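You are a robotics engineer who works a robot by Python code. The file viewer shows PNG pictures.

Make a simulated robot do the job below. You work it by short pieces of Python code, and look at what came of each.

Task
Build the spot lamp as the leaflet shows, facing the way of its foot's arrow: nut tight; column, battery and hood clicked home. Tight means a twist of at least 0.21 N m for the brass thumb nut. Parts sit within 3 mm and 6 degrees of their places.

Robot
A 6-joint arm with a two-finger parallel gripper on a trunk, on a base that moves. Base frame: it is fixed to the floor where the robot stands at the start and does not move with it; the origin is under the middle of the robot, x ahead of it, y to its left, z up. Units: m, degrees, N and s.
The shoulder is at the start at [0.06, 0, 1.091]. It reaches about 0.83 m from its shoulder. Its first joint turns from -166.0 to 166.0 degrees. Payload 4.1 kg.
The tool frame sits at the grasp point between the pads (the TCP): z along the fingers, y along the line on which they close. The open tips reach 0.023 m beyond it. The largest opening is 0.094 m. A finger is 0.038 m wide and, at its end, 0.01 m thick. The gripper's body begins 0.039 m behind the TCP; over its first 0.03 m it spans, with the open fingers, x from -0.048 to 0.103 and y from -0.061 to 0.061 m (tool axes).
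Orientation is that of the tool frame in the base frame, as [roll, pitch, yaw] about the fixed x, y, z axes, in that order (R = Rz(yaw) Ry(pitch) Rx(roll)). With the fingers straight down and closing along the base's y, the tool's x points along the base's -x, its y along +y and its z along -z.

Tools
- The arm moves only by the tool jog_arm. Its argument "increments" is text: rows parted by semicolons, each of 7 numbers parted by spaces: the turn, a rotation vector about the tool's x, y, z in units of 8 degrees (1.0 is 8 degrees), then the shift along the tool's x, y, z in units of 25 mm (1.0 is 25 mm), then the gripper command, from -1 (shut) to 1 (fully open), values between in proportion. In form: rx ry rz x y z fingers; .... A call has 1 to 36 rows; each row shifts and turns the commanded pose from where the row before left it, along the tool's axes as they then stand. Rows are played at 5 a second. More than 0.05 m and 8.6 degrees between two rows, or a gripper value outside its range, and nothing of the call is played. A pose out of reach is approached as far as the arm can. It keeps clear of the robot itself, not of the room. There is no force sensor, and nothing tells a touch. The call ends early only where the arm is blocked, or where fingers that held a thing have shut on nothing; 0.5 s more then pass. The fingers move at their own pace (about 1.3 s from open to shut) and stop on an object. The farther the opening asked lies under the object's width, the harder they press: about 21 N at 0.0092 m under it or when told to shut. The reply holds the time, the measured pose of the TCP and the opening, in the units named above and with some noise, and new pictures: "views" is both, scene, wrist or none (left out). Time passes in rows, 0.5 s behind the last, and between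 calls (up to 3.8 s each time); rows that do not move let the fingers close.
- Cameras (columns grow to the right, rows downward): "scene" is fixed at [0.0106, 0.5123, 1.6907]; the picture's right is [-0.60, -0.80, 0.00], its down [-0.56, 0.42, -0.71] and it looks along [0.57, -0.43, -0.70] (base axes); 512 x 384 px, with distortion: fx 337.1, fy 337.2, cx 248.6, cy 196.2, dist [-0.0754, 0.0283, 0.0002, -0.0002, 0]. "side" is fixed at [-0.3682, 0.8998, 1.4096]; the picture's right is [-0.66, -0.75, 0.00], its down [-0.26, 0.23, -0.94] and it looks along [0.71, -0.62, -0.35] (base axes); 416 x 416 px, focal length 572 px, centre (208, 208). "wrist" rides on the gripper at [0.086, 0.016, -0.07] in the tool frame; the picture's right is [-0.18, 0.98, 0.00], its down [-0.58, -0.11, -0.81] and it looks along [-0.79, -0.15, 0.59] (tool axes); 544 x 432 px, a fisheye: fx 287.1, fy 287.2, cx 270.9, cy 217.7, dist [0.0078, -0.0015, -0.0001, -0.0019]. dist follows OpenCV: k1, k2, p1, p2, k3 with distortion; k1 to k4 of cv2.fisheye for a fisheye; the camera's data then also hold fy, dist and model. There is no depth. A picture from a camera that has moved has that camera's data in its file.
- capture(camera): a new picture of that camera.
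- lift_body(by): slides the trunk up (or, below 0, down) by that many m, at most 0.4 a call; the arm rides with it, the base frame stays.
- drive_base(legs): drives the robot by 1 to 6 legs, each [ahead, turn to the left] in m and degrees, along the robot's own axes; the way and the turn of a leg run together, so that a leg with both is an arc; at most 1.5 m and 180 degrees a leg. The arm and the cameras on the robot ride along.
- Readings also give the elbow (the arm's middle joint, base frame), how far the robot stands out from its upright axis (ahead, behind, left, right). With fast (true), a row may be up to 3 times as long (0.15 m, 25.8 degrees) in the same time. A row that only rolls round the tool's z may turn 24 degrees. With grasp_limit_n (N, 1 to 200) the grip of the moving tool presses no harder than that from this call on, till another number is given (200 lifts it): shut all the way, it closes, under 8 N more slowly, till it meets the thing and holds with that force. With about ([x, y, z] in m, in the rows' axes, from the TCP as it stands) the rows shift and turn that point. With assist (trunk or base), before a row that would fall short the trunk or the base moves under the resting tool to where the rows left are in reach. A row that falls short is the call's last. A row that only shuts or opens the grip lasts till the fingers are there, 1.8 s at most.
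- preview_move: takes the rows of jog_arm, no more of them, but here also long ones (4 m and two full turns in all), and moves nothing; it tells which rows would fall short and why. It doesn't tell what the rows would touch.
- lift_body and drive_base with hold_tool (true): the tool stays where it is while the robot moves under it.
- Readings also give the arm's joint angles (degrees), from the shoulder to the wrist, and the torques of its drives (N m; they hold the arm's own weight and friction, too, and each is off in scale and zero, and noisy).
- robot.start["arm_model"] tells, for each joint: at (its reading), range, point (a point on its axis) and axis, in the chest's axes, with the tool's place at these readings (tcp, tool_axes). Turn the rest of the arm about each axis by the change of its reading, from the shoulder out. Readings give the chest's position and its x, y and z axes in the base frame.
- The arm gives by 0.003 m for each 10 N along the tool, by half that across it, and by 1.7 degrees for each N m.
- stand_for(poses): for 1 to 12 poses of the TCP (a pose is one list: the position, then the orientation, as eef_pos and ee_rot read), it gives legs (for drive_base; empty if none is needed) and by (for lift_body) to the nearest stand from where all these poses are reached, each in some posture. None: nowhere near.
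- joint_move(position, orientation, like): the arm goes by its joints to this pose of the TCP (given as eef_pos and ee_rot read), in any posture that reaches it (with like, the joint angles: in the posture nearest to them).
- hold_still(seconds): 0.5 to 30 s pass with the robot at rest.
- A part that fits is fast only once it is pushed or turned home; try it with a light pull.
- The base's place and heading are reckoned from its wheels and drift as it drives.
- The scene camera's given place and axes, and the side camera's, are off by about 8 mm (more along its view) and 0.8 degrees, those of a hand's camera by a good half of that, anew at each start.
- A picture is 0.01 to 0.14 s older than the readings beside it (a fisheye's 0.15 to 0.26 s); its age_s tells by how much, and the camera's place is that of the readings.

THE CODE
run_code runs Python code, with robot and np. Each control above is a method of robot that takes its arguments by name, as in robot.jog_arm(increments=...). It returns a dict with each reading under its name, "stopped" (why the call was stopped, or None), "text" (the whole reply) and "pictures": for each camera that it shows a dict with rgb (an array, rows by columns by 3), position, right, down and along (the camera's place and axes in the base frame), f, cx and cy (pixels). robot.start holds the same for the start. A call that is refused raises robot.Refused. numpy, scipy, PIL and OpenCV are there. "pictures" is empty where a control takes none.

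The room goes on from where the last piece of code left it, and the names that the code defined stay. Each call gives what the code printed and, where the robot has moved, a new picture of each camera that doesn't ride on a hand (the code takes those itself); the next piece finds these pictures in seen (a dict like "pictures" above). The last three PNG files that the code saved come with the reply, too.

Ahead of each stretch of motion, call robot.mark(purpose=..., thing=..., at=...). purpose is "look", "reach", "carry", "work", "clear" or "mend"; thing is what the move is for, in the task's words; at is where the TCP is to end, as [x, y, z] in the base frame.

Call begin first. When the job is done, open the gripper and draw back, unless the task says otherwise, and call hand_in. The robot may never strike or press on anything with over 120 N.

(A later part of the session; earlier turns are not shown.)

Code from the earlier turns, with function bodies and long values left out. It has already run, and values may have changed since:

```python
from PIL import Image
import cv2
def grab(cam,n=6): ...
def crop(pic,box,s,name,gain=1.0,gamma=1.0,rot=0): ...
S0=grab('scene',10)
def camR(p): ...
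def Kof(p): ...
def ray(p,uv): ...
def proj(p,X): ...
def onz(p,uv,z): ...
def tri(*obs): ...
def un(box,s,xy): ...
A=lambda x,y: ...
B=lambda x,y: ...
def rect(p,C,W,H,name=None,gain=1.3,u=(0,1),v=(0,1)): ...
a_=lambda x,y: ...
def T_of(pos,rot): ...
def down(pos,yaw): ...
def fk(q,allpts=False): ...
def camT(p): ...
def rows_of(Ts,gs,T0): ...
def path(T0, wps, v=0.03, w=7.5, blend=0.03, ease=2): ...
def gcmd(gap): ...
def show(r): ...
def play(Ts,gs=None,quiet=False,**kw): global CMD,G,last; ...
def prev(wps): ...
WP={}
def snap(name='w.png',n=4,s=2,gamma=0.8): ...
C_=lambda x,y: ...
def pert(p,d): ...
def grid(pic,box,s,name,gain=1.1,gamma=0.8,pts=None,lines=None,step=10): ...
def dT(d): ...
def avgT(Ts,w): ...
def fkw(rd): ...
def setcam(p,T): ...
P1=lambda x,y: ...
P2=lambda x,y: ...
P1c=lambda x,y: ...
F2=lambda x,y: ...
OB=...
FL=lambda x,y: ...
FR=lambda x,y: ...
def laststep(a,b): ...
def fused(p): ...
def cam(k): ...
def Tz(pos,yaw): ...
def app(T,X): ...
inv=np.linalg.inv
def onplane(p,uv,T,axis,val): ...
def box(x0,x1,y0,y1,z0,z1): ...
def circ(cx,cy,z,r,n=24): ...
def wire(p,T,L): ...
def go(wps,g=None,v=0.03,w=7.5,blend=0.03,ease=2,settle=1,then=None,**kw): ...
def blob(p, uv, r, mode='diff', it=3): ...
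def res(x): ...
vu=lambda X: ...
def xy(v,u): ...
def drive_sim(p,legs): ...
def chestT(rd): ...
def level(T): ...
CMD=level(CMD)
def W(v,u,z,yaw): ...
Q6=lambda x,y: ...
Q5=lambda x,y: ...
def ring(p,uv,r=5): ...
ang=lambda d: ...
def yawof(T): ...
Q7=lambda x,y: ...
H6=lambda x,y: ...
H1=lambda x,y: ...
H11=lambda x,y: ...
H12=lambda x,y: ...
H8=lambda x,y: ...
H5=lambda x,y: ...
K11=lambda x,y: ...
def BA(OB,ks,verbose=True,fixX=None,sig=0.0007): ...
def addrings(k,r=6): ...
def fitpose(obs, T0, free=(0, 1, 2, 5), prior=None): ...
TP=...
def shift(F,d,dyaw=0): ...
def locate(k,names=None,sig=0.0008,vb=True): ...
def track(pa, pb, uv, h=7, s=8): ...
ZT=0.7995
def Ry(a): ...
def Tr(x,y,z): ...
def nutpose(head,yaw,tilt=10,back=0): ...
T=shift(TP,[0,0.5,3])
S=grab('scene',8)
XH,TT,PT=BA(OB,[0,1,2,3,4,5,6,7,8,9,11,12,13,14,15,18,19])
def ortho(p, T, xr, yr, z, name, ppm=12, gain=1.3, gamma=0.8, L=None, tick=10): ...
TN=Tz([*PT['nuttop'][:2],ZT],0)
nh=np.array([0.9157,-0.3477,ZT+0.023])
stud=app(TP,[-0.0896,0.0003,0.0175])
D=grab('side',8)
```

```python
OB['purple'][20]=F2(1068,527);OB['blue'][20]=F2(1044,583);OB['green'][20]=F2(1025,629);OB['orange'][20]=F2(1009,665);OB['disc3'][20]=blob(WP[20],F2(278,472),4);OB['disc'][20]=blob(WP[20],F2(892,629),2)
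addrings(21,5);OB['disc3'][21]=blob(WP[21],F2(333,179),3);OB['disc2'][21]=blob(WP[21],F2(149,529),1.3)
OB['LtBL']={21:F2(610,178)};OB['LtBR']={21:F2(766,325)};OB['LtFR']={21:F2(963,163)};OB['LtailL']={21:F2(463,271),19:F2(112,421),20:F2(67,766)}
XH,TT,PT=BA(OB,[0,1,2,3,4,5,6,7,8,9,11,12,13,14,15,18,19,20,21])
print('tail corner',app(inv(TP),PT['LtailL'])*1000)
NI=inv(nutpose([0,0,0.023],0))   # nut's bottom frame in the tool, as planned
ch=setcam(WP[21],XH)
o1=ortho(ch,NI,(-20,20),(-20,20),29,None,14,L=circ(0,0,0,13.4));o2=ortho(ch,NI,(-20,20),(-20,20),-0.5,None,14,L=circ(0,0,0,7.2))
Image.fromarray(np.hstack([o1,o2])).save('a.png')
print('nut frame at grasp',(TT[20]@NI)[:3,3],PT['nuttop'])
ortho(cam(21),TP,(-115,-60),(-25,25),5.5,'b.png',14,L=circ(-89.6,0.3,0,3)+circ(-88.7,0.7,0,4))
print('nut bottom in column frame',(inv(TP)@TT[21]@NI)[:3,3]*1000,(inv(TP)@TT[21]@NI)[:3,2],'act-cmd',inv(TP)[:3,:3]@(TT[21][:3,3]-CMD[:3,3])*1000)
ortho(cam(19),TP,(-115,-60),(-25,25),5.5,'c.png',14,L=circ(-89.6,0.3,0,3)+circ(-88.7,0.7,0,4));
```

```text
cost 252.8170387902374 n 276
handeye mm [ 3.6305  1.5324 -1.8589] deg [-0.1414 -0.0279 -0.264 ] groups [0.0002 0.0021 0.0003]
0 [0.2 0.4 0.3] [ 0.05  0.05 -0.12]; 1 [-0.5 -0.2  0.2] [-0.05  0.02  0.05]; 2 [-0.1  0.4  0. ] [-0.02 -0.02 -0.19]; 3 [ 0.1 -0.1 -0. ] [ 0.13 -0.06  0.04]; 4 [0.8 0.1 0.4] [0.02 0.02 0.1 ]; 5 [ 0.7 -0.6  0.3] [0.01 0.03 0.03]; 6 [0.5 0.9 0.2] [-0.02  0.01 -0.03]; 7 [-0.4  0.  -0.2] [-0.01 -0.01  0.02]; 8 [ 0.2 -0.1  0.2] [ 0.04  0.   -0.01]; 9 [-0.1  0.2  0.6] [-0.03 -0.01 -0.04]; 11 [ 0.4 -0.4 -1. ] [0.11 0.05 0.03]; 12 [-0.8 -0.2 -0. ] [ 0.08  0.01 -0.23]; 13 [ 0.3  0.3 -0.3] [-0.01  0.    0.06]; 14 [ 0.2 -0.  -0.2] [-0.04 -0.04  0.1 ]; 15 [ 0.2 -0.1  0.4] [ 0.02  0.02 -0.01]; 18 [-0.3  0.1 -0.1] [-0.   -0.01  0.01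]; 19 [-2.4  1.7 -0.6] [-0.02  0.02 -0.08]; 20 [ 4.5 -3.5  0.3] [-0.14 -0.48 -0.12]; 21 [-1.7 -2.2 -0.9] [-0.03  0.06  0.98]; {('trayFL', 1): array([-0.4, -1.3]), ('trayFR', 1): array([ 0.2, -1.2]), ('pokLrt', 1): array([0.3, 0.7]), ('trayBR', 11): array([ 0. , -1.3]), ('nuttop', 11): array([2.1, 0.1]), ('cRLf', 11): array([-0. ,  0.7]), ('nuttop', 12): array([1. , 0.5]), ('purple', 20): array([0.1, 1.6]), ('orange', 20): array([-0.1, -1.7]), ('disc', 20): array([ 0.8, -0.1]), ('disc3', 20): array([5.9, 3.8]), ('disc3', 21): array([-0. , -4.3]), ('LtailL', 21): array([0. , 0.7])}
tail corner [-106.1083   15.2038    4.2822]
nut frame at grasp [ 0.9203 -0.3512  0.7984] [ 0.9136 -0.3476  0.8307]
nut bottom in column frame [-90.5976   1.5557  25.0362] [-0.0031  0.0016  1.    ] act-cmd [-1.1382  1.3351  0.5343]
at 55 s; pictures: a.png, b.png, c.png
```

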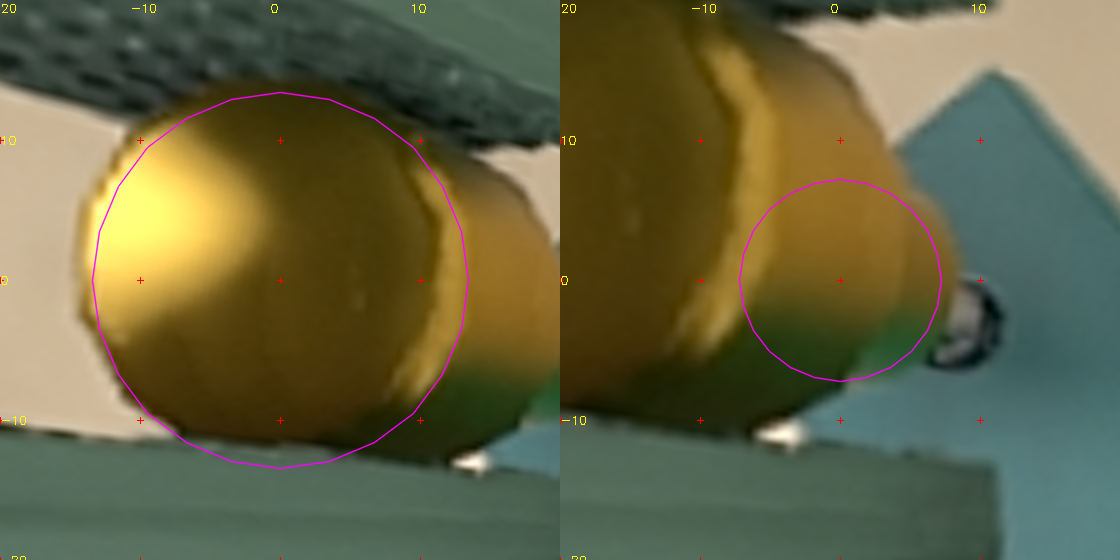

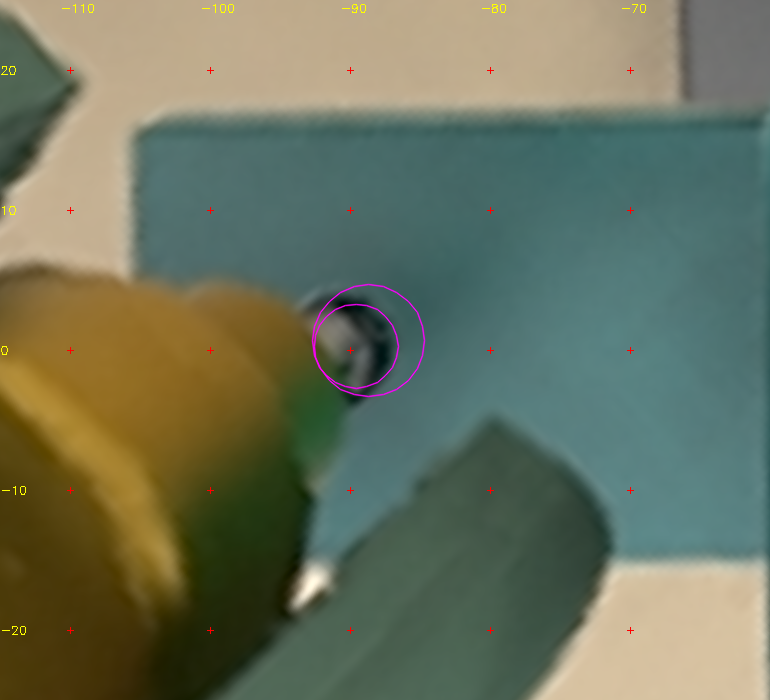

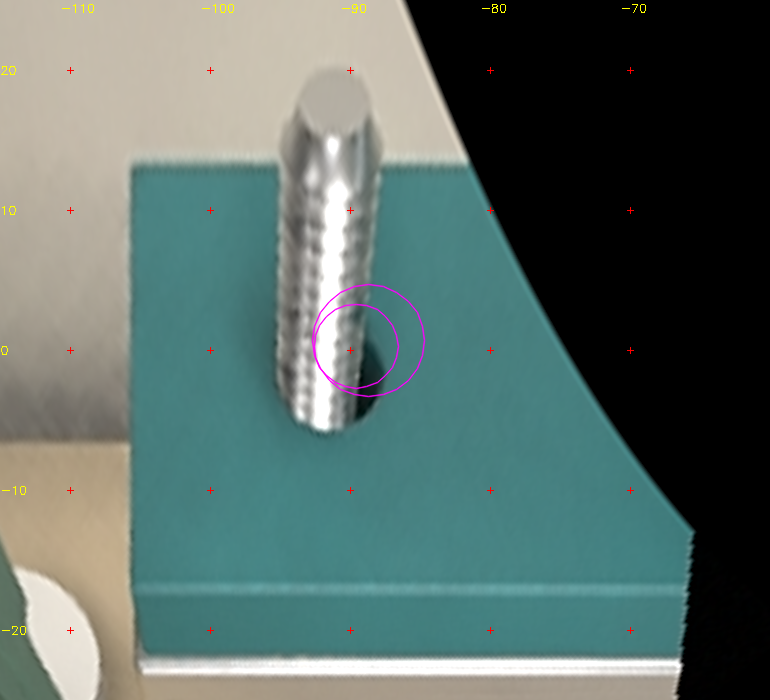

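```python
print({k:v*2+0.5 for k,v in OB['disc3'].items()})
d3=OB.pop('disc3')
KS=[0,1,2,3,4,5,6,7,8,9,11,12,13,14,15,18,19,20,21]
XH,TT,PT=BA(OB,KS)
for k in d3: print(k,onz(cam(k),d3[k],0.8075))
for k in OB['disc']: print('disc',k,onz(cam(k),OB['disc'][k],0.8075))
Td=Tz([1.009,-0.3125,0.8075],0)
Image.fromarray(np.vstack([np.hstack([ortho(cam(k),Td,(-40,40),(-40,40),0,None,5,1) for k in ks]) for ks in((11,12,19),(20,21,1))])).save('a.png')
S=grab('scene',8);grid(S0,(245,120,290,150),16,'b.png');grid(S,(245,120,290,150),16,'c.png')
```

```text
{11: array([392.1027, 348.1573]), 12: array([549.3968, 509.404 ]), 20: array([279.1014, 472.7107]), 21: array([332.5255, 179.0378])}
cost 170.14941416631876 n 271
handeye mm [ 3.7265  1.5673 -2.6643] deg [-0.1785 -0.0614 -0.275 ] groups [-0.0008  0.0025  0.0006]
0 [0.4 0.3 0.3] [ 0.02  0.05 -0.12]; 1 [-0.5 -0.2  0.1] [-0.05  0.03  0.06]; 2 [-0.1  0.3  0.1] [-0.04 -0.01 -0.19]; 3 [ 0.1 -0.1  0.2] [ 0.11 -0.06  0.04]; 4 [0.8 0.  0.4] [0.01 0.03 0.1 ]; 5 [ 0.8 -0.4  0.3] [0.   0.04 0.03]; 6 [0.6 1.  0.1] [-0.02  0.01 -0.04]; 7 [-0.4  0.1 -0.2] [-0.01 -0.01  0.01]; 8 [ 0.2 -0.1  0.2] [ 0.04  0.01 -0.01]; 9 [-0.1  0.2  0.7] [-0.03 -0.02 -0.05]; 11 [ 0.2 -0.3 -0.9] [0.08 0.04 0.02]; 12 [-0.7 -0.2 -0. ] [ 0.08 -0.03 -0.29]; 13 [ 0.3  0.3 -0.1] [0.   0.   0.03]; 14 [ 0.   0.  -0.3] [-0.04 -0.04  0.09]; 15 [ 0.2 -0.   0.4] [ 0.02  0.02 -0.02]; 18 [-0.3  0.2 -0.1] [-0.01 -0.01  0.01]; 19 [-1.2  0.5 -1.3] [ 0.01  0.05 -0.08]; 20 [ 6.3 -4.5 -0.6] [-0.19 -0.08 -0.02]; 21 [-2.8 -1.4 -0. ] [ 0.04 -0.02  0.89]; {('trayFL', 1): array([-0.4, -1.3]), ('trayFR', 1): array([ 0.2, -1.2]), ('pokLrt', 1): array([0.3, 0.8]), ('trayBR', 11): array([ 0. , -1.2]), ('cRLf', 11): array([-0. ,  0.8]), ('purple', 20): array([-0.1,  1.6]), ('orange', 20): array([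 0.2, -1.5]), ('disc', 20): array([1.2, 0.1])}
11 [ 1.0109 -0.3124  0.8075]
12 [ 1.0138 -0.3119  0.8075]
20 [ 1.0161 -0.3179  0.8075]
21 [ 1.0067 -0.3102  0.8075]
disc 0 [ 0.785  -0.1422  0.8075]
disc 2 [ 0.7845 -0.1423  0.8075]
disc 3 [ 0.7848 -0.1419  0.8075]
disc 4 [ 0.7845 -0.1421  0.8075]
disc 12 [ 0.7844 -0.1421  0.8075]
disc 14 [ 0.7837 -0.1415  0.8075]
disc 13 [ 0.7843 -0.1419  0.8075]
disc 20 [ 0.7864 -0.1433  0.8075]
at 55 s; pictures: a.png, b.png, c.png
```

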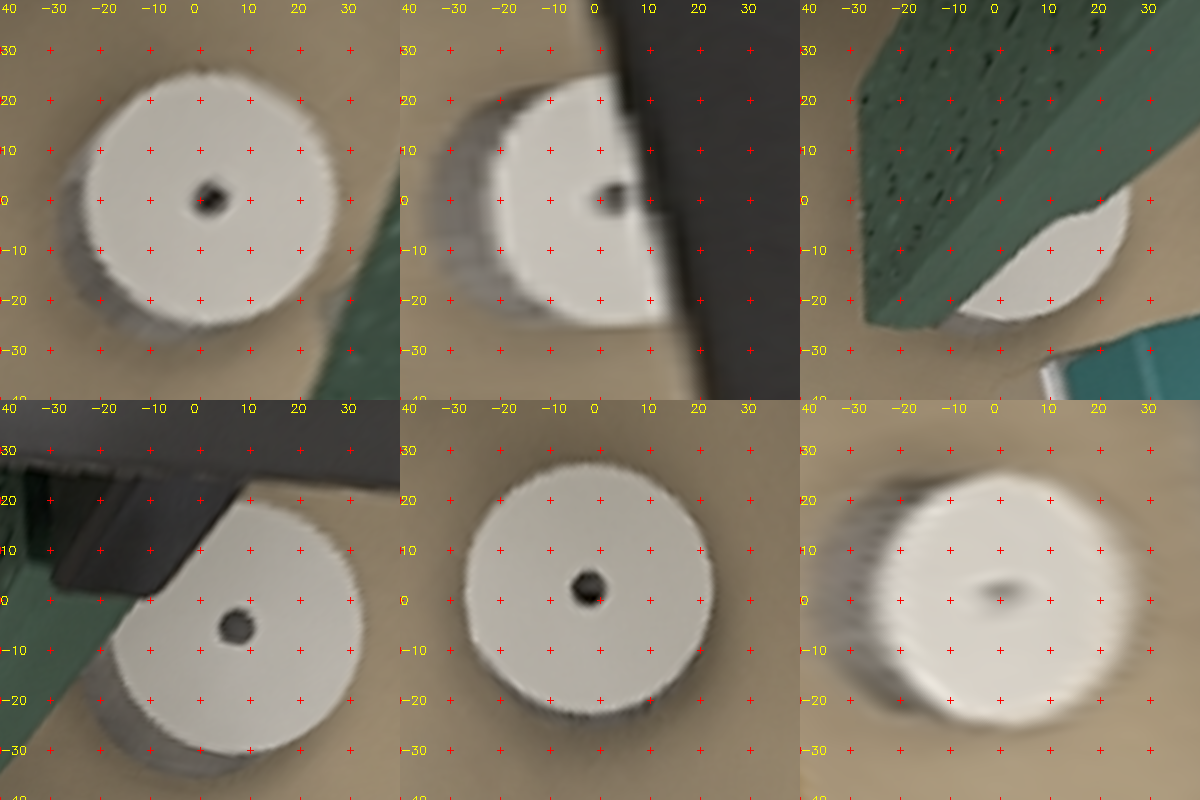

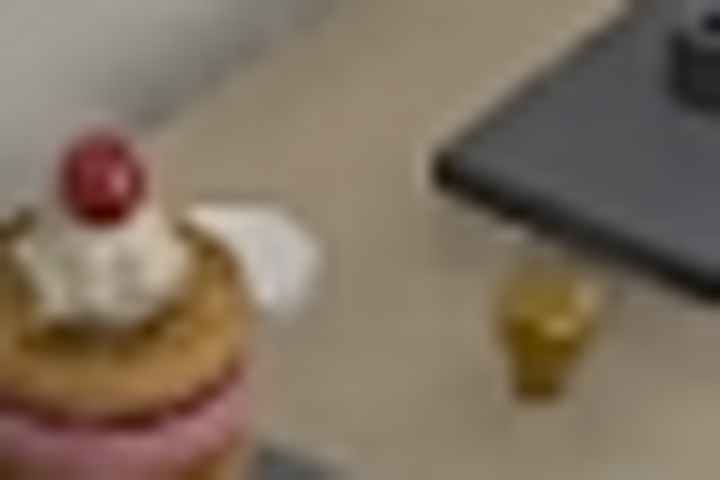

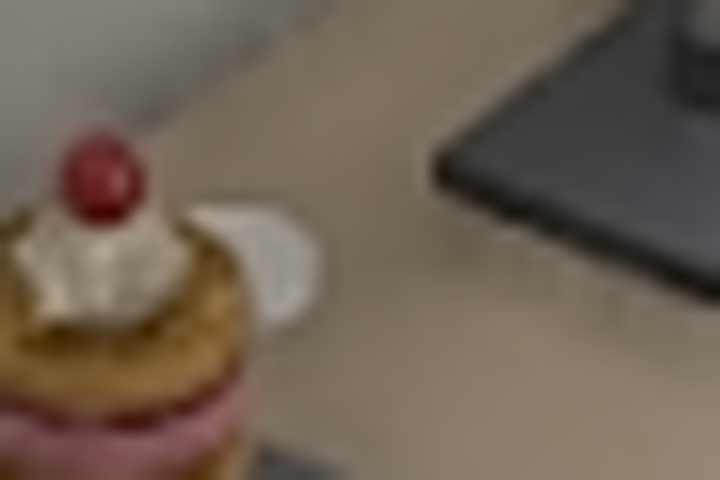

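```python
d3.pop(12);OB['disc3']=d3;OB['LtailL'].pop(20)
XH,TT,PT=BA(OB,KS)
print('tail corner',app(inv(TP),PT['LtailL'])*1000)
ch=setcam(WP[21],XH)
o1=ortho(ch,NI,(-20,20),(-20,20),30,None,14,L=circ(0,0,0,13.4));o2=ortho(ch,NI,(-20,20),(-20,20),0.5,None,14,L=circ(0,0,0,7.2))
Image.fromarray(np.hstack([o1,o2])).save('a.png')
print('nut frame at grasp',(TT[20]@NI)[:3,3],PT['nuttop'])
o=[ortho(cam(k),TP,(-110,-70),(-25,25),5.5,None,14,L=circ(-89.6,0.3,0,3)+circ(-88.7,0.7,0,4)) for k in(21,19)];Image.fromarray(np.hstack(o)).save('b.png')
print('nut bottom in column frame',(inv(TP)@TT[21]@NI)[:3,3]*1000,(inv(TP)@TT[21]@NI)[:3,2],'act-cmd',inv(TP)[:3,:3]@(TT[21][:3,3]-CMD[:3,3])*1000)
TN=Tz([*PT['nuttop'][:2],ZT],0)
Image.fromarray(np.hstack([ortho(cam(k),TN,(-16,16),(-16,16),0.5,None,12,L=circ(0,0,0,7.2)) for k in(11,12,20)])).save('c.png')
```

```text
cost 132.93995089172006 n 272
handeye mm [ 3.763   1.6144 -2.6817] deg [-0.1889 -0.0749 -0.2546] groups [-0.0003  0.0027  0.0003]
0 [0.3 0.4 0.4] [ 0.03  0.05 -0.08]; 1 [-0.5 -0.2  0.1] [-0.06  0.03  0.06]; 2 [-0.1  0.4  0.1] [-0.03 -0.02 -0.21]; 3 [ 0.  -0.1  0. ] [ 0.1  -0.05  0.03]; 4 [0.9 0.1 0.4] [0.02 0.02 0.08]; 5 [ 0.9 -0.5  0.4] [0.   0.04 0.03]; 6 [0.7 0.9 0.2] [-0.01  0.01 -0.03]; 7 [-0.3  0.  -0.1] [-0.   -0.01  0.01]; 8 [ 0.3 -0.1  0.3] [ 0.04  0.01 -0.01]; 9 [-0.   0.2  0.7] [-0.03 -0.02 -0.05]; 11 [ 0.2 -0.5 -0.8] [0.05 0.04 0.01]; 12 [-0.9 -0.2 -0. ] [ 0.08 -0.01 -0.25]; 13 [ 0.1  0.3 -0.3] [-0.03 -0.01  0.04]; 14 [ 0.1  0.  -0.3] [-0.05 -0.04  0.08]; 15 [ 0.3 -0.1  0.4] [ 0.02  0.01 -0.02]; 18 [-0.2  0.1 -0.1] [-0.   -0.01  0.01]; 19 [-0.3  0.1 -1.2] [-0.04 -0.04 -0.03]; 20 [-0.3  0.4 -0.8] [ 0.07  0.03 -0.04]; 21 [-0.8 -0.9 -0.2] [-0.06 -0.04  1.34]; {('trayFL', 1): array([-0.4, -1.3]), ('trayFR', 1): array([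 0.2, -1.2]), ('pokLrt', 1): array([0.3, 0.7]), ('trayBR', 11): array([ 0. , -1.2]), ('cRLf', 11): array([-0. ,  0.9])}
tail corner [-103.1841   16.0604    5.7492]
nut frame at grasp [ 0.9168 -0.3465  0.7987] [ 0.9153 -0.3484  0.8298]
nut bottom in column frame [-89.0438   1.5589  24.4318] [-0.0017  0.0025  1.    ] act-cmd [ 0.4554  1.3805 -0.0664]
at 55 s; pictures: a.png, b.png, c.png
```

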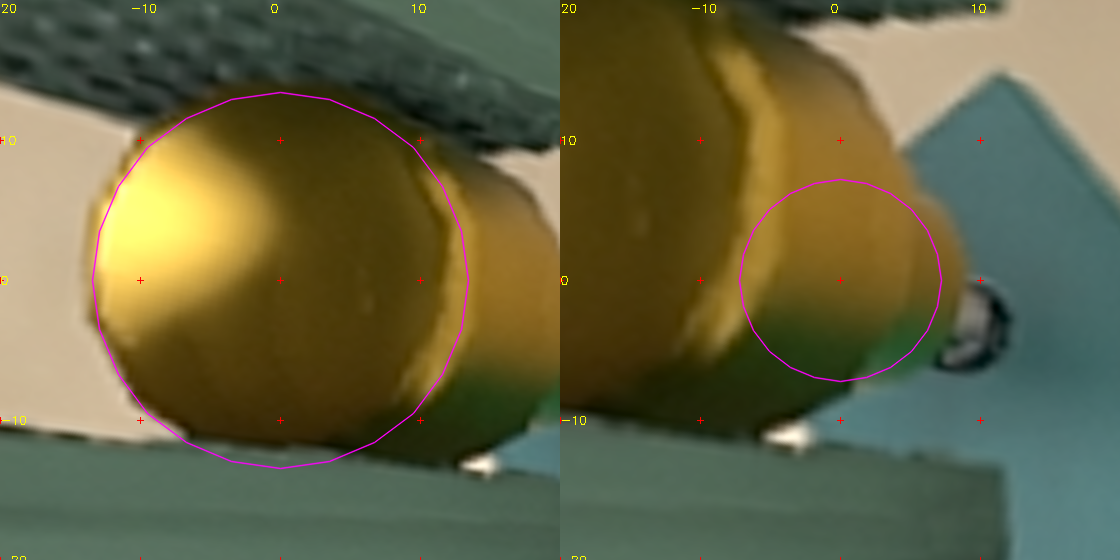

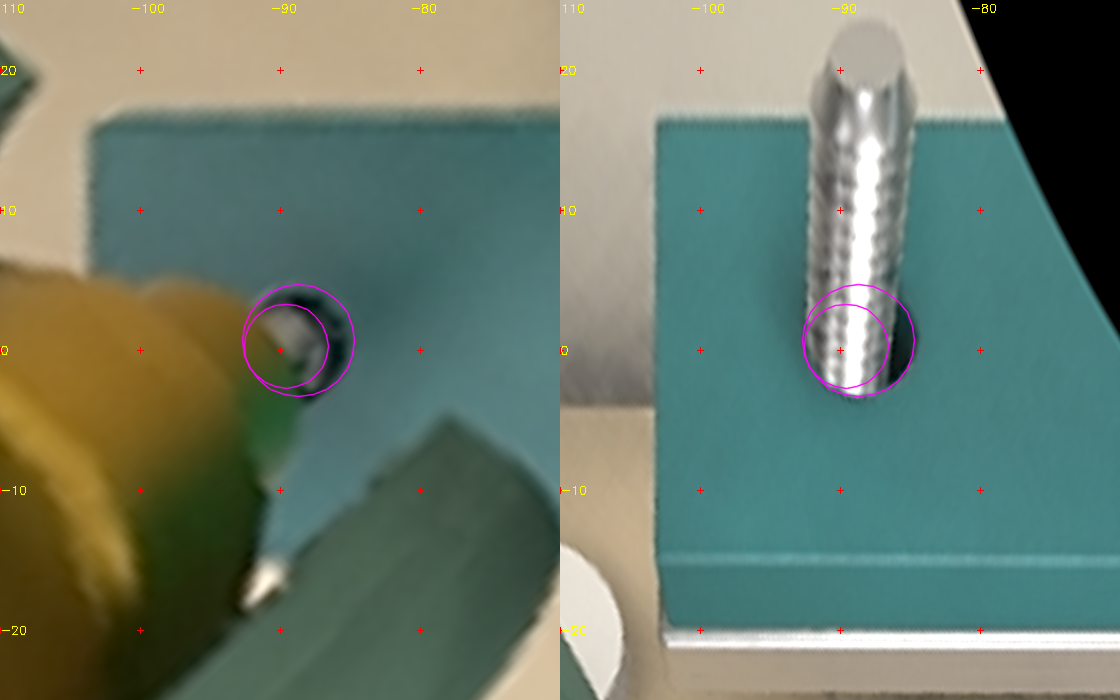

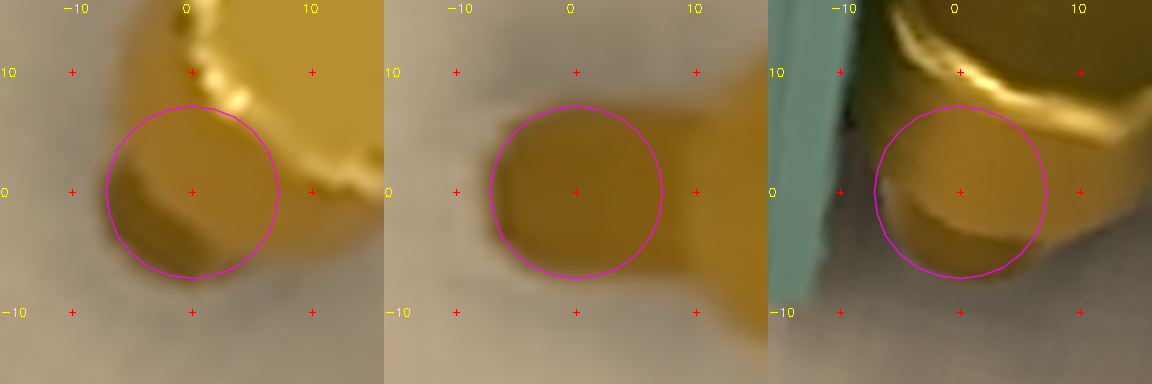

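```python
CMD[:3,3]+=[0.0007,-0.0002,0]
WP[21]['step']=np.array([0,0,0,0,0,np.radians(1.4)]);WP[21]['lam']=1
NT=NI@Tr(0.0018,0.0001,0.0008)@Ry(-1.5)
SX=[-0.0894,0.0002]
def nutat(z,yaw,N=None): return Tz(app(TP,[*SX,z/1000]),yaw)@inv(NT if N is None else N)
go(nutat(19.5,-24),v=0.004,ease=1);snap(None);k=len(WP)-1
def loc2(k):
    addrings(k,5);OB['disc3'][k]=blob(WP[k],proj(cam(k),PT['disc3']),3);locate(k)
    M=inv(TP)@TT[k]@NT;print('nut bottom',M[:3,3]*1000,M[:3,2])
loc2(k)
ortho(cam(k),TP,(-110,-70),(-25,25),5.5,'a.png',14,L=circ(-89.6,0.3,0,3)+circ(-88.7,0.7,0,4));
prev([nutat(14,y) for y in range(-24,-335,-10)])
```

```text
t 56.2 pos [0.954, -0.3955, 0.9669] rot [180.0, -8.8, -24.0] gap 0.0267 | meas-cmd mm [ 1.9  0.9 -0.8] deg [-0.12 -0.27 -0.  ] stopped None
   q [-63.0, 37.2, 0.0, 98.4, -7.5, 37.2, -143.2] tau [-0.28, -15.98, -0.39, -4.39, 0.03, -0.12, 0.04] chest [0.4196, -0.3941, 1.1301]
wrist picture 22 cam in tool [ 0.0868  0.0171 -0.0711]
locate [-0.8  0.1  0.4] [ 0.08  0.03 -0.09] res [ 0.2  0.1 -0.1 -0.2 -0.1 -0.2 -0.   0.3] actual-cmd [ 0.7  0.2 -1.2]
nut bottom [-89.3809   1.0832  18.3431] [-0.0025 -0.004   1.    ]
every row is in reach
at 56 s; pictures: scene, side, a.png
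```

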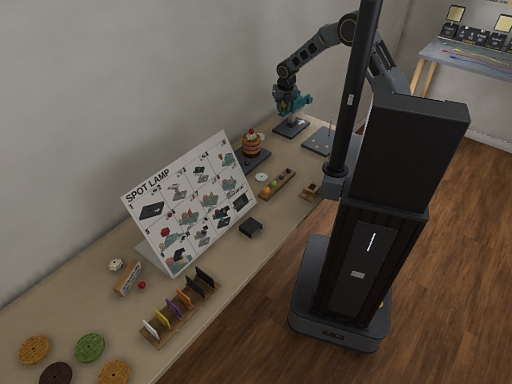

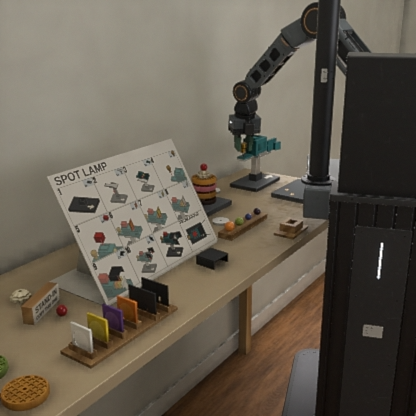

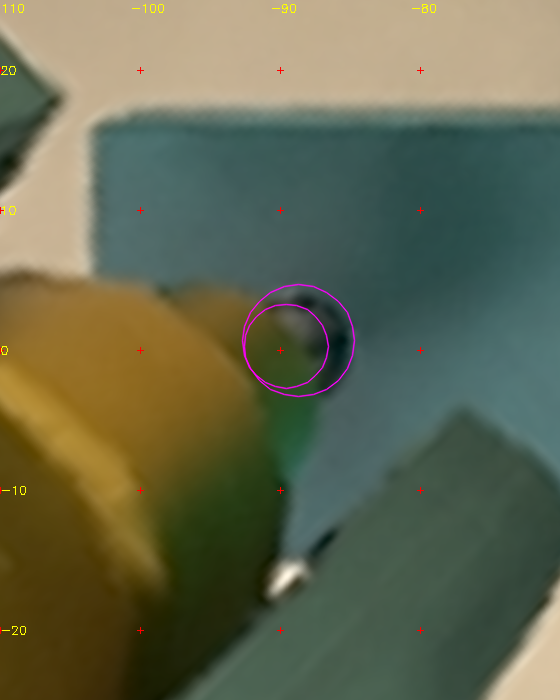

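```python
CMD[:3,3]+=[0.0005,0.0001,0]
go([nutat(18.5,-24),nutat(13,-24)],v=0.003,ease=1,blend=0.0005);snap('a.png');k=len(WP)-1;loc2(k)
for q in[(530,273),(520,422)]: print(track(WP[22],WP[k],F2(*q)))
```

```text
t 57.2 pos [0.9531, -0.3972, 0.966] rot [-179.9, -9.1, -23.9] gap 0.0267 | meas-cmd mm [ 1.  -0.8  4.8] deg [-0.15 -0.59  0.12] stopped None
   q [-63.0, 37.2, 0.0, 98.8, -7.7, 36.4, -143.1] tau [-0.24, -11.99, -0.53, -2.05, 0.19, 0.4, -0.02] chest [0.419, -0.3941, 1.1302]
wrist picture 23 cam in tool [ 0.0868  0.0172 -0.0703]
locate [-0.7 -0.2  0.6] [0.05 0.04 0.  ] res [ 0.6  0.1 -0.4 -0.1 -0.3 -0.2  0.   0.1] actual-cmd [ 0.2 -0.5  3.8]
nut bottom [-88.7283   0.6213  16.8553] [-0.0044 -0.0105  0.9999]
[-0.5     1.625   0.8307]
[-0.125   0.      0.9977]
at 57 s; pictures: scene, side, a.png
```

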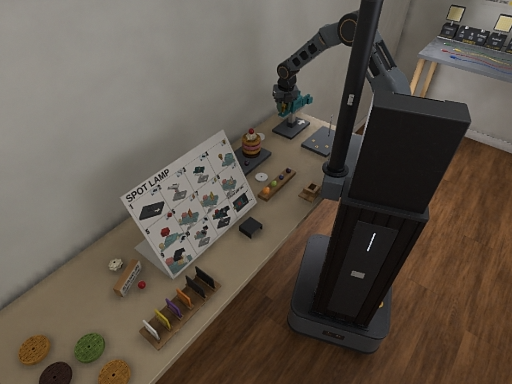

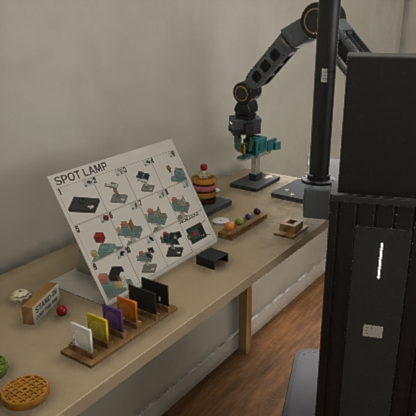

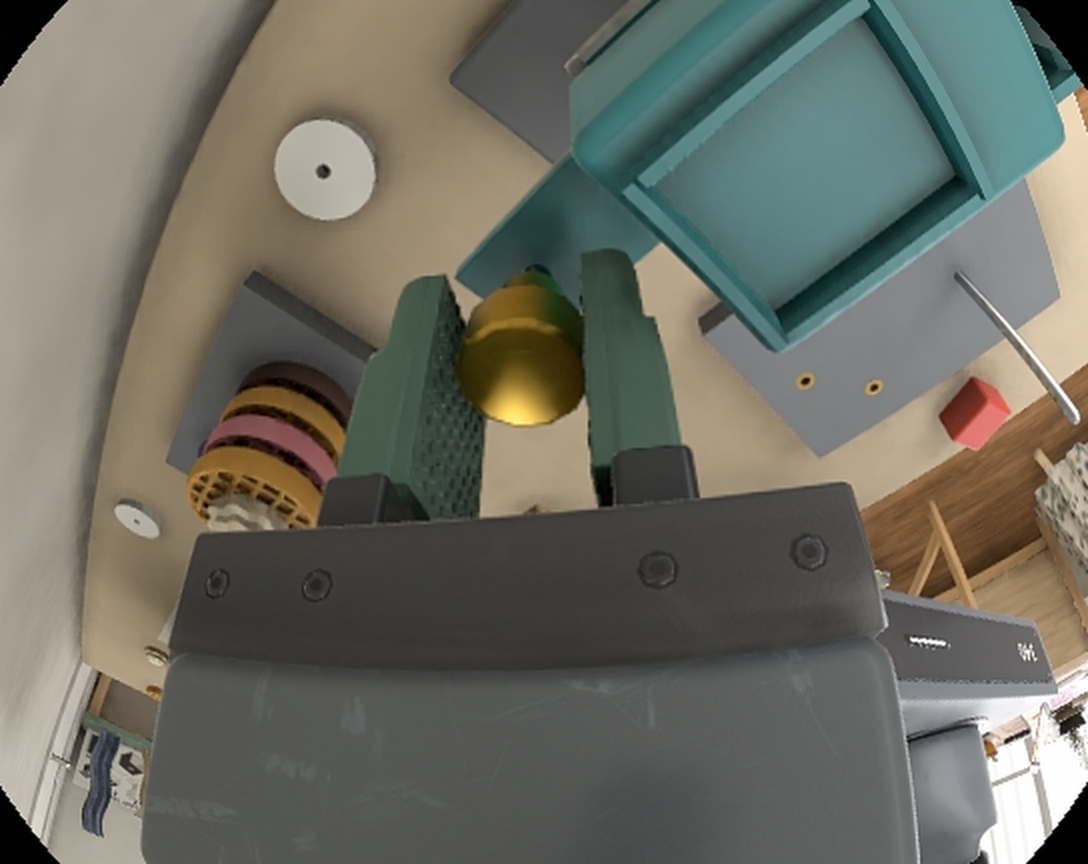

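```python
OB['ringA'].pop(22);OB['ringA'].pop(23)
def marks(k,vb=True):
    p=WP[k];a=np.asarray(p['rgb'],float);c=cam(k);got=[]
    for n in('ringA','ringB','ringC','disc','disc2','disc3'):
        if n not in PT: continue
        uv=proj(c,PT[n]);d=np.linalg.norm(PT[n]-c['position']);OB[n].pop(k,None)
        if not(8<uv[0]<536 and 8<uv[1]<424): continue
        x,y=np.round(uv).astype(int);pa=a[y-7:y+8,x-7:x+8]
        if n[0]=='r':
            r=0.006*287/d;ye=pa[...,0]-pa[...,2]
            if ye.max()<50 or ye.min()>5 or np.median(pa[...,1]-pa[...,0])>12: continue
            q=ring(p,ring(p,uv,r),r)
        else:
            r=0.003*287/d
            if np.median(pa.min(2))<140 or np.ptp(np.median(pa,(0,1)))>22: continue
            g=cv2.GaussianBlur(pa.mean(2),(0,0),max(r/2,0.6))[2:-2,2:-2];j,i=np.unravel_index(g.argmin(),g.shape);q=blob(p,(x-5+i,y-5+j),r)
        if np.linalg.norm(q-uv)<5: OB[n][k]=q;got.append(n)
    if vb: print(got)
    if got: locate(k,vb=vb)
    else: TT[k]=fused(p)
robot.mark(purpose='work',thing='brass thumb nut',at=list(nutat(13,-324)[:3,3]))
def turn(y0,y1,z0,z1,N=None,w=8.3,settle=1,**kw):
    n=int(np.ceil(abs(y1-y0)/w))+1;vel=np.ones(n);vel[[0,-1]]=0.5;f=np.cumsum(vel)/vel.sum()
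    Ts=[nutat(z0+(z1-z0)*a,y0+(y1-y0)*a,N) for a in f];return play(Ts+[Ts[-1]]*settle,**kw)
TT.pop(23);marks(23);print((inv(TP)@TT[23]@NT)[:3,3]*1000)
turn(-24,-144,14.5,14);snap('a.png');k=len(WP)-1;marks(k)
M=inv(TP)@TT[k]@NT;print('nut bottom',M[:3,3]*1000,M[:3,2])
for q in[(530,273),(520,422)]: print(track(WP[22],WP[k],F2(*q)))
D=grab('side',8);grid(D,(200,95,300,195),10,'c.png',1.4)
```

```text
['ringB', 'ringC']
locate [-0.  -0.8  0.5] [0.03 0.01 0.02] res [-0.   0.  -0.1 -0. ] actual-cmd [ 1.  -0.2  4.1]
[-88.8039   1.4844  17.091 ]
t 60.8 pos [0.9583, -0.395, 0.9617] rot [-179.9, -8.8, -143.9] gap 0.0267 | meas-cmd mm [ 0.8  0.7 -0.5] deg [-0.26  0.18  0.12] stopped None
   q [-63.0, 45.4, 0.0, 84.3, -5.0, 58.0, -26.2] tau [0.16, -17.7, -0.39, -4.12, -0.01, 0.21, 0.0] chest [0.4194, -0.3941, 1.1301]
wrist picture 24 cam in tool [ 0.0862  0.0161 -0.0703]
[]
nut bottom [-89.9796   0.4712  13.3978] [-0.0023  0.0037  1.    ]
[8.     2.25   0.6342]
[-8.      6.875  -0.0277]
at 61 s; pictures: scene, side, a.png, c.png
```

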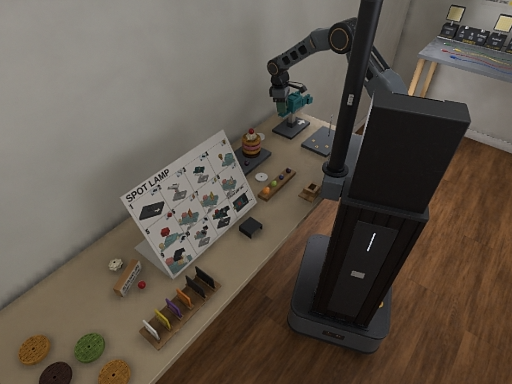

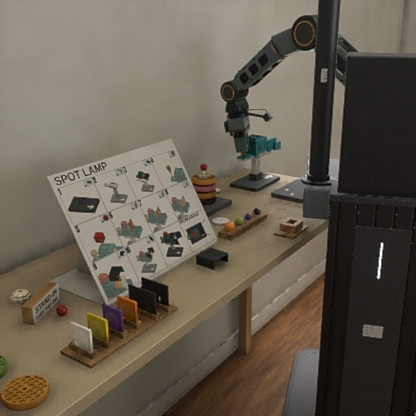

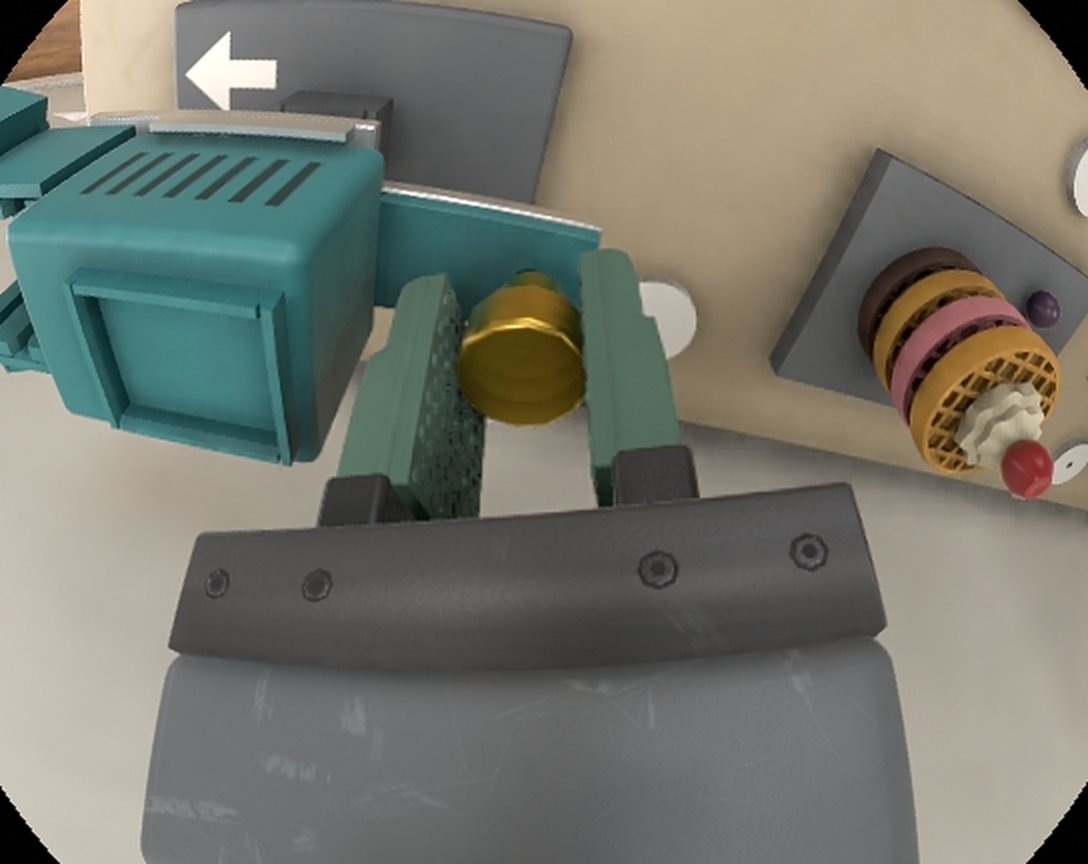

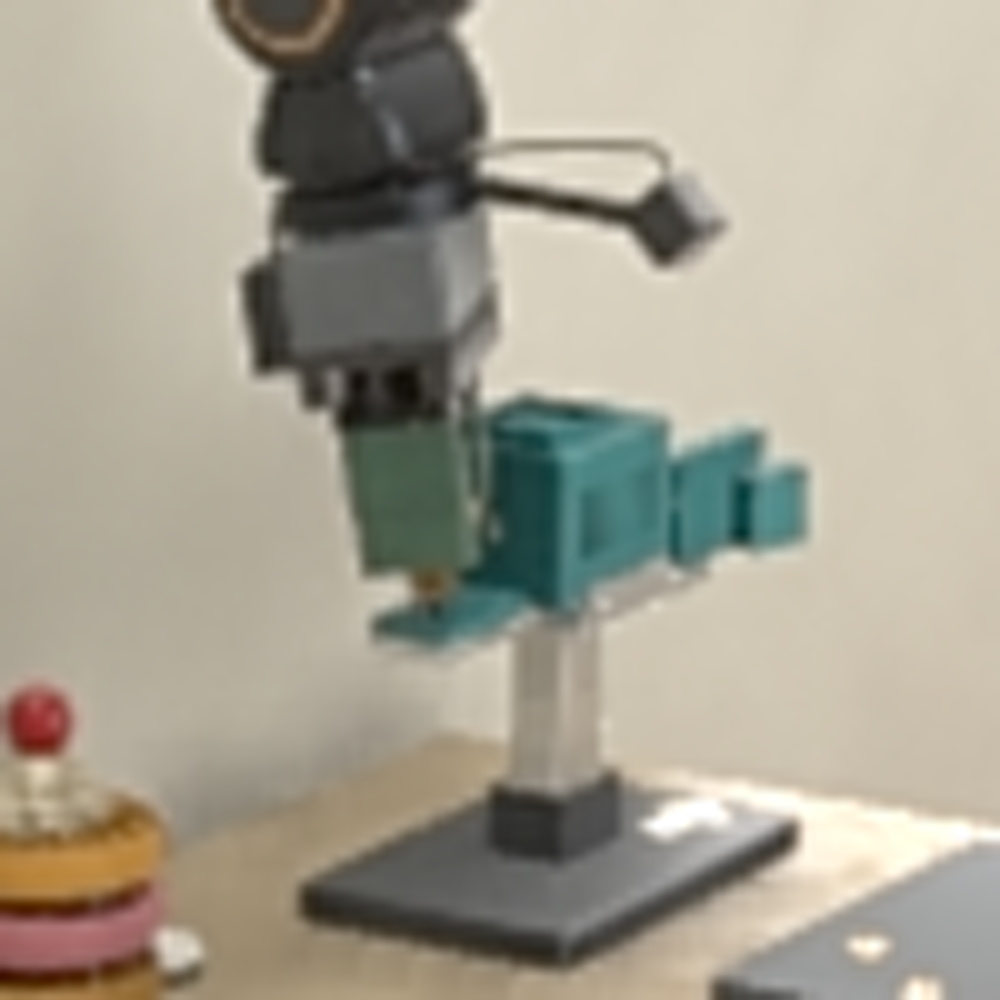

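```python
turn(-144,-234,12.3,11);snap('a.png');k=len(WP)-1;marks(k)
M=inv(TP)@TT[k]@NT;print('nut bottom',M[:3,3]*1000,M[:3,2])
D=grab('side',8);grid(D,(200,95,300,195),10,'c.png',1.4)
```

```text
t 63.6 pos [0.9573, -0.4, 0.9599] rot [-179.9, -8.4, 126.1] gap 0.0267 | meas-cmd mm [0.3 0.1 0.7] deg [-0.14  0.02  0.11] stopped None
   q [-58.6, 44.0, 0.0, 87.4, 8.5, 53.7, 51.2] tau [-0.73, -17.55, -0.39, -4.83, 0.28, 0.07, 0.09] chest [0.4193, -0.3943, 1.1301]
wrist picture 25 cam in tool [ 0.0856  0.0166 -0.0697]
['ringA', 'ringB', 'ringC', 'disc3']
locate [0.5 0.  0.8] [ 0.21  0.04 -0.66] res [ 0.4  0.3  0.   0.3  0.2  0.6 -0.1 -1.2] actual-cmd [-0.4  0.6 -0.6]
nut bottom [-89.9095  -0.2212  10.4236] [-0.0035  0.004   1.    ]
at 64 s; pictures: scene, side, a.png, c.png
```

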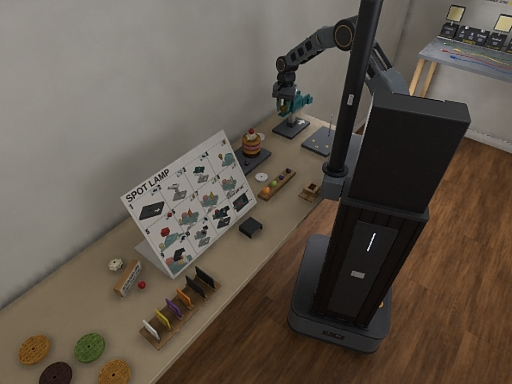

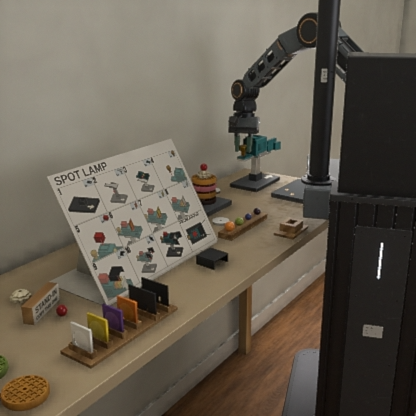

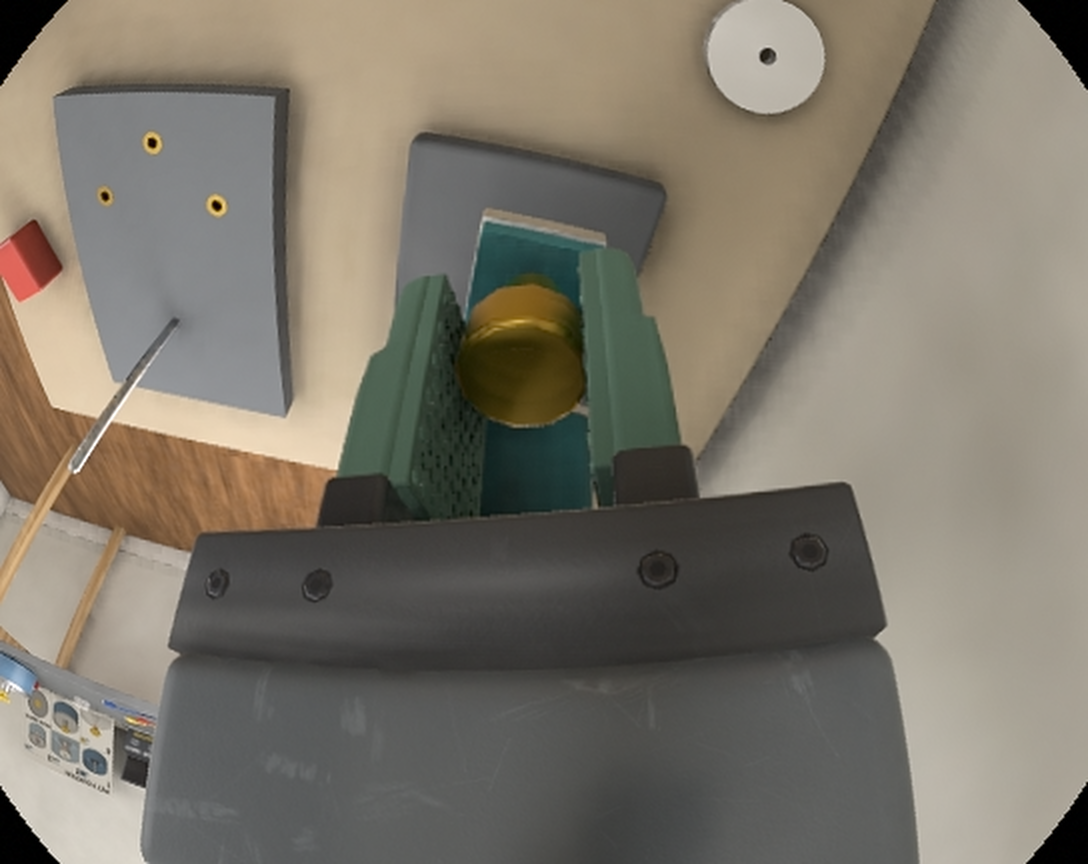

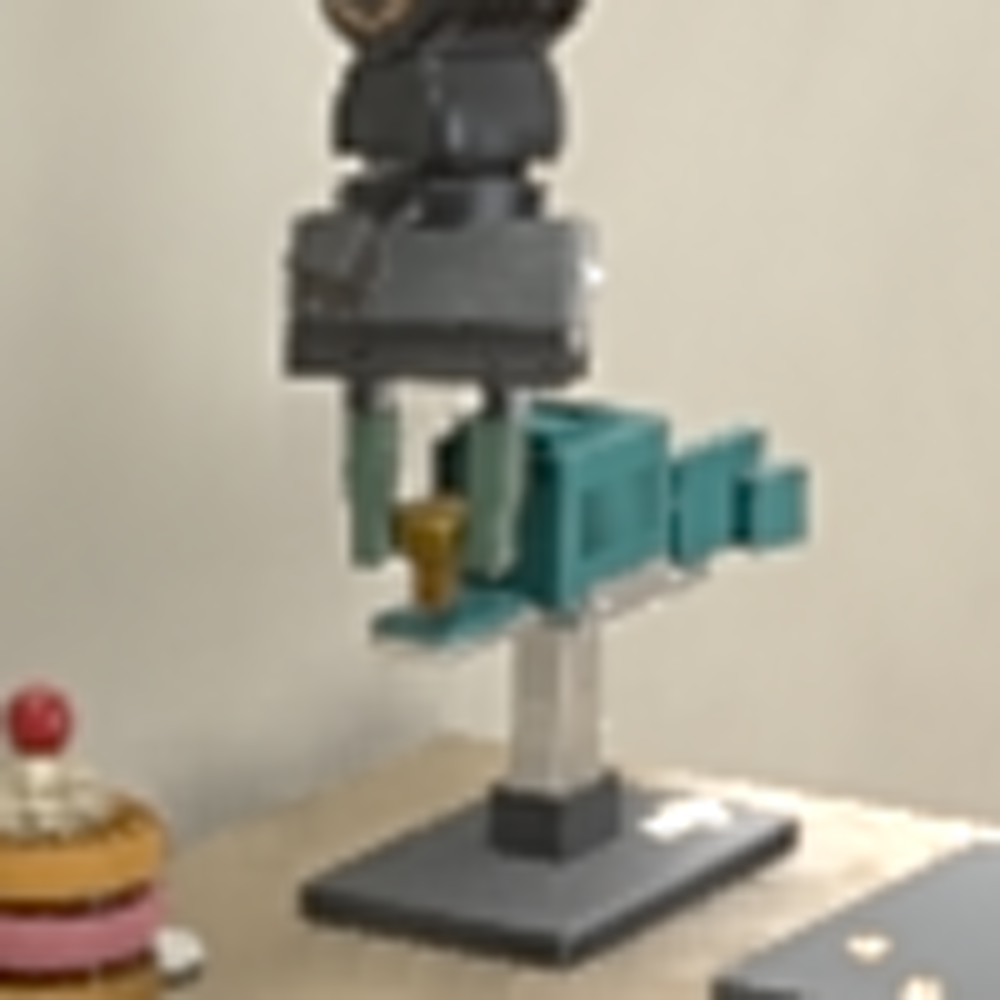

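```python
turn(-234,-324,9.5,8.3);snap('a.png');k=len(WP)-1;marks(k)
M=inv(TP)@TT[k]@NT;print('nut bottom',M[:3,3]*1000,M[:3,2],(inv(TP)@fused(WP[k])@NT)[:3,3]*1000,(inv(TP)@fused(WP[25])@NT)[:3,3]*1000)
D=grab('side',8);grid(D,(200,95,300,195),10,'c.png',1.4)
Image.fromarray(np.hstack([ortho(setcam(WP[j],XH),NI,(-16,24),(-16,16),30,None,8,L=circ(0,0,0,13.4)) for j in(23,24,25,26)])).save('b.png')
```

```text
t 66.3 pos [0.9515, -0.4002, 0.9588] rot [179.9, -8.5, 36.0] gap 0.0267 | meas-cmd mm [-1.1 -0.7  2.3] deg [-0.08 -0.06 -0.01] stopped None
   q [-59.4, 38.2, 0.0, 98.5, 7.7, 36.4, 141.5] tau [-0.99, -16.42, -0.45, -4.25, 0.26, -0.51, 0.1] chest [0.4191, -0.3943, 1.1301]
wrist picture 26 cam in tool [ 0.0878  0.0178 -0.0704]
['ringA', 'ringB', 'ringC']
locate [-1.6  3.1  0.6] [-0.12  0.07 -0.09] res [ 0.2  1.5 -0.3 -0.6  0.4 -1. ] actual-cmd [ 0.3 -4.2  1.2]
nut bottom [-85.2208  -0.4561   9.4763] [-0.0018 -0.0021  1.    ] [-88.695   -0.2991  10.2806] [-89.3456   0.1084  11.1224]
at 66 s; pictures: scene, side, a.png, c.png, b.png
```

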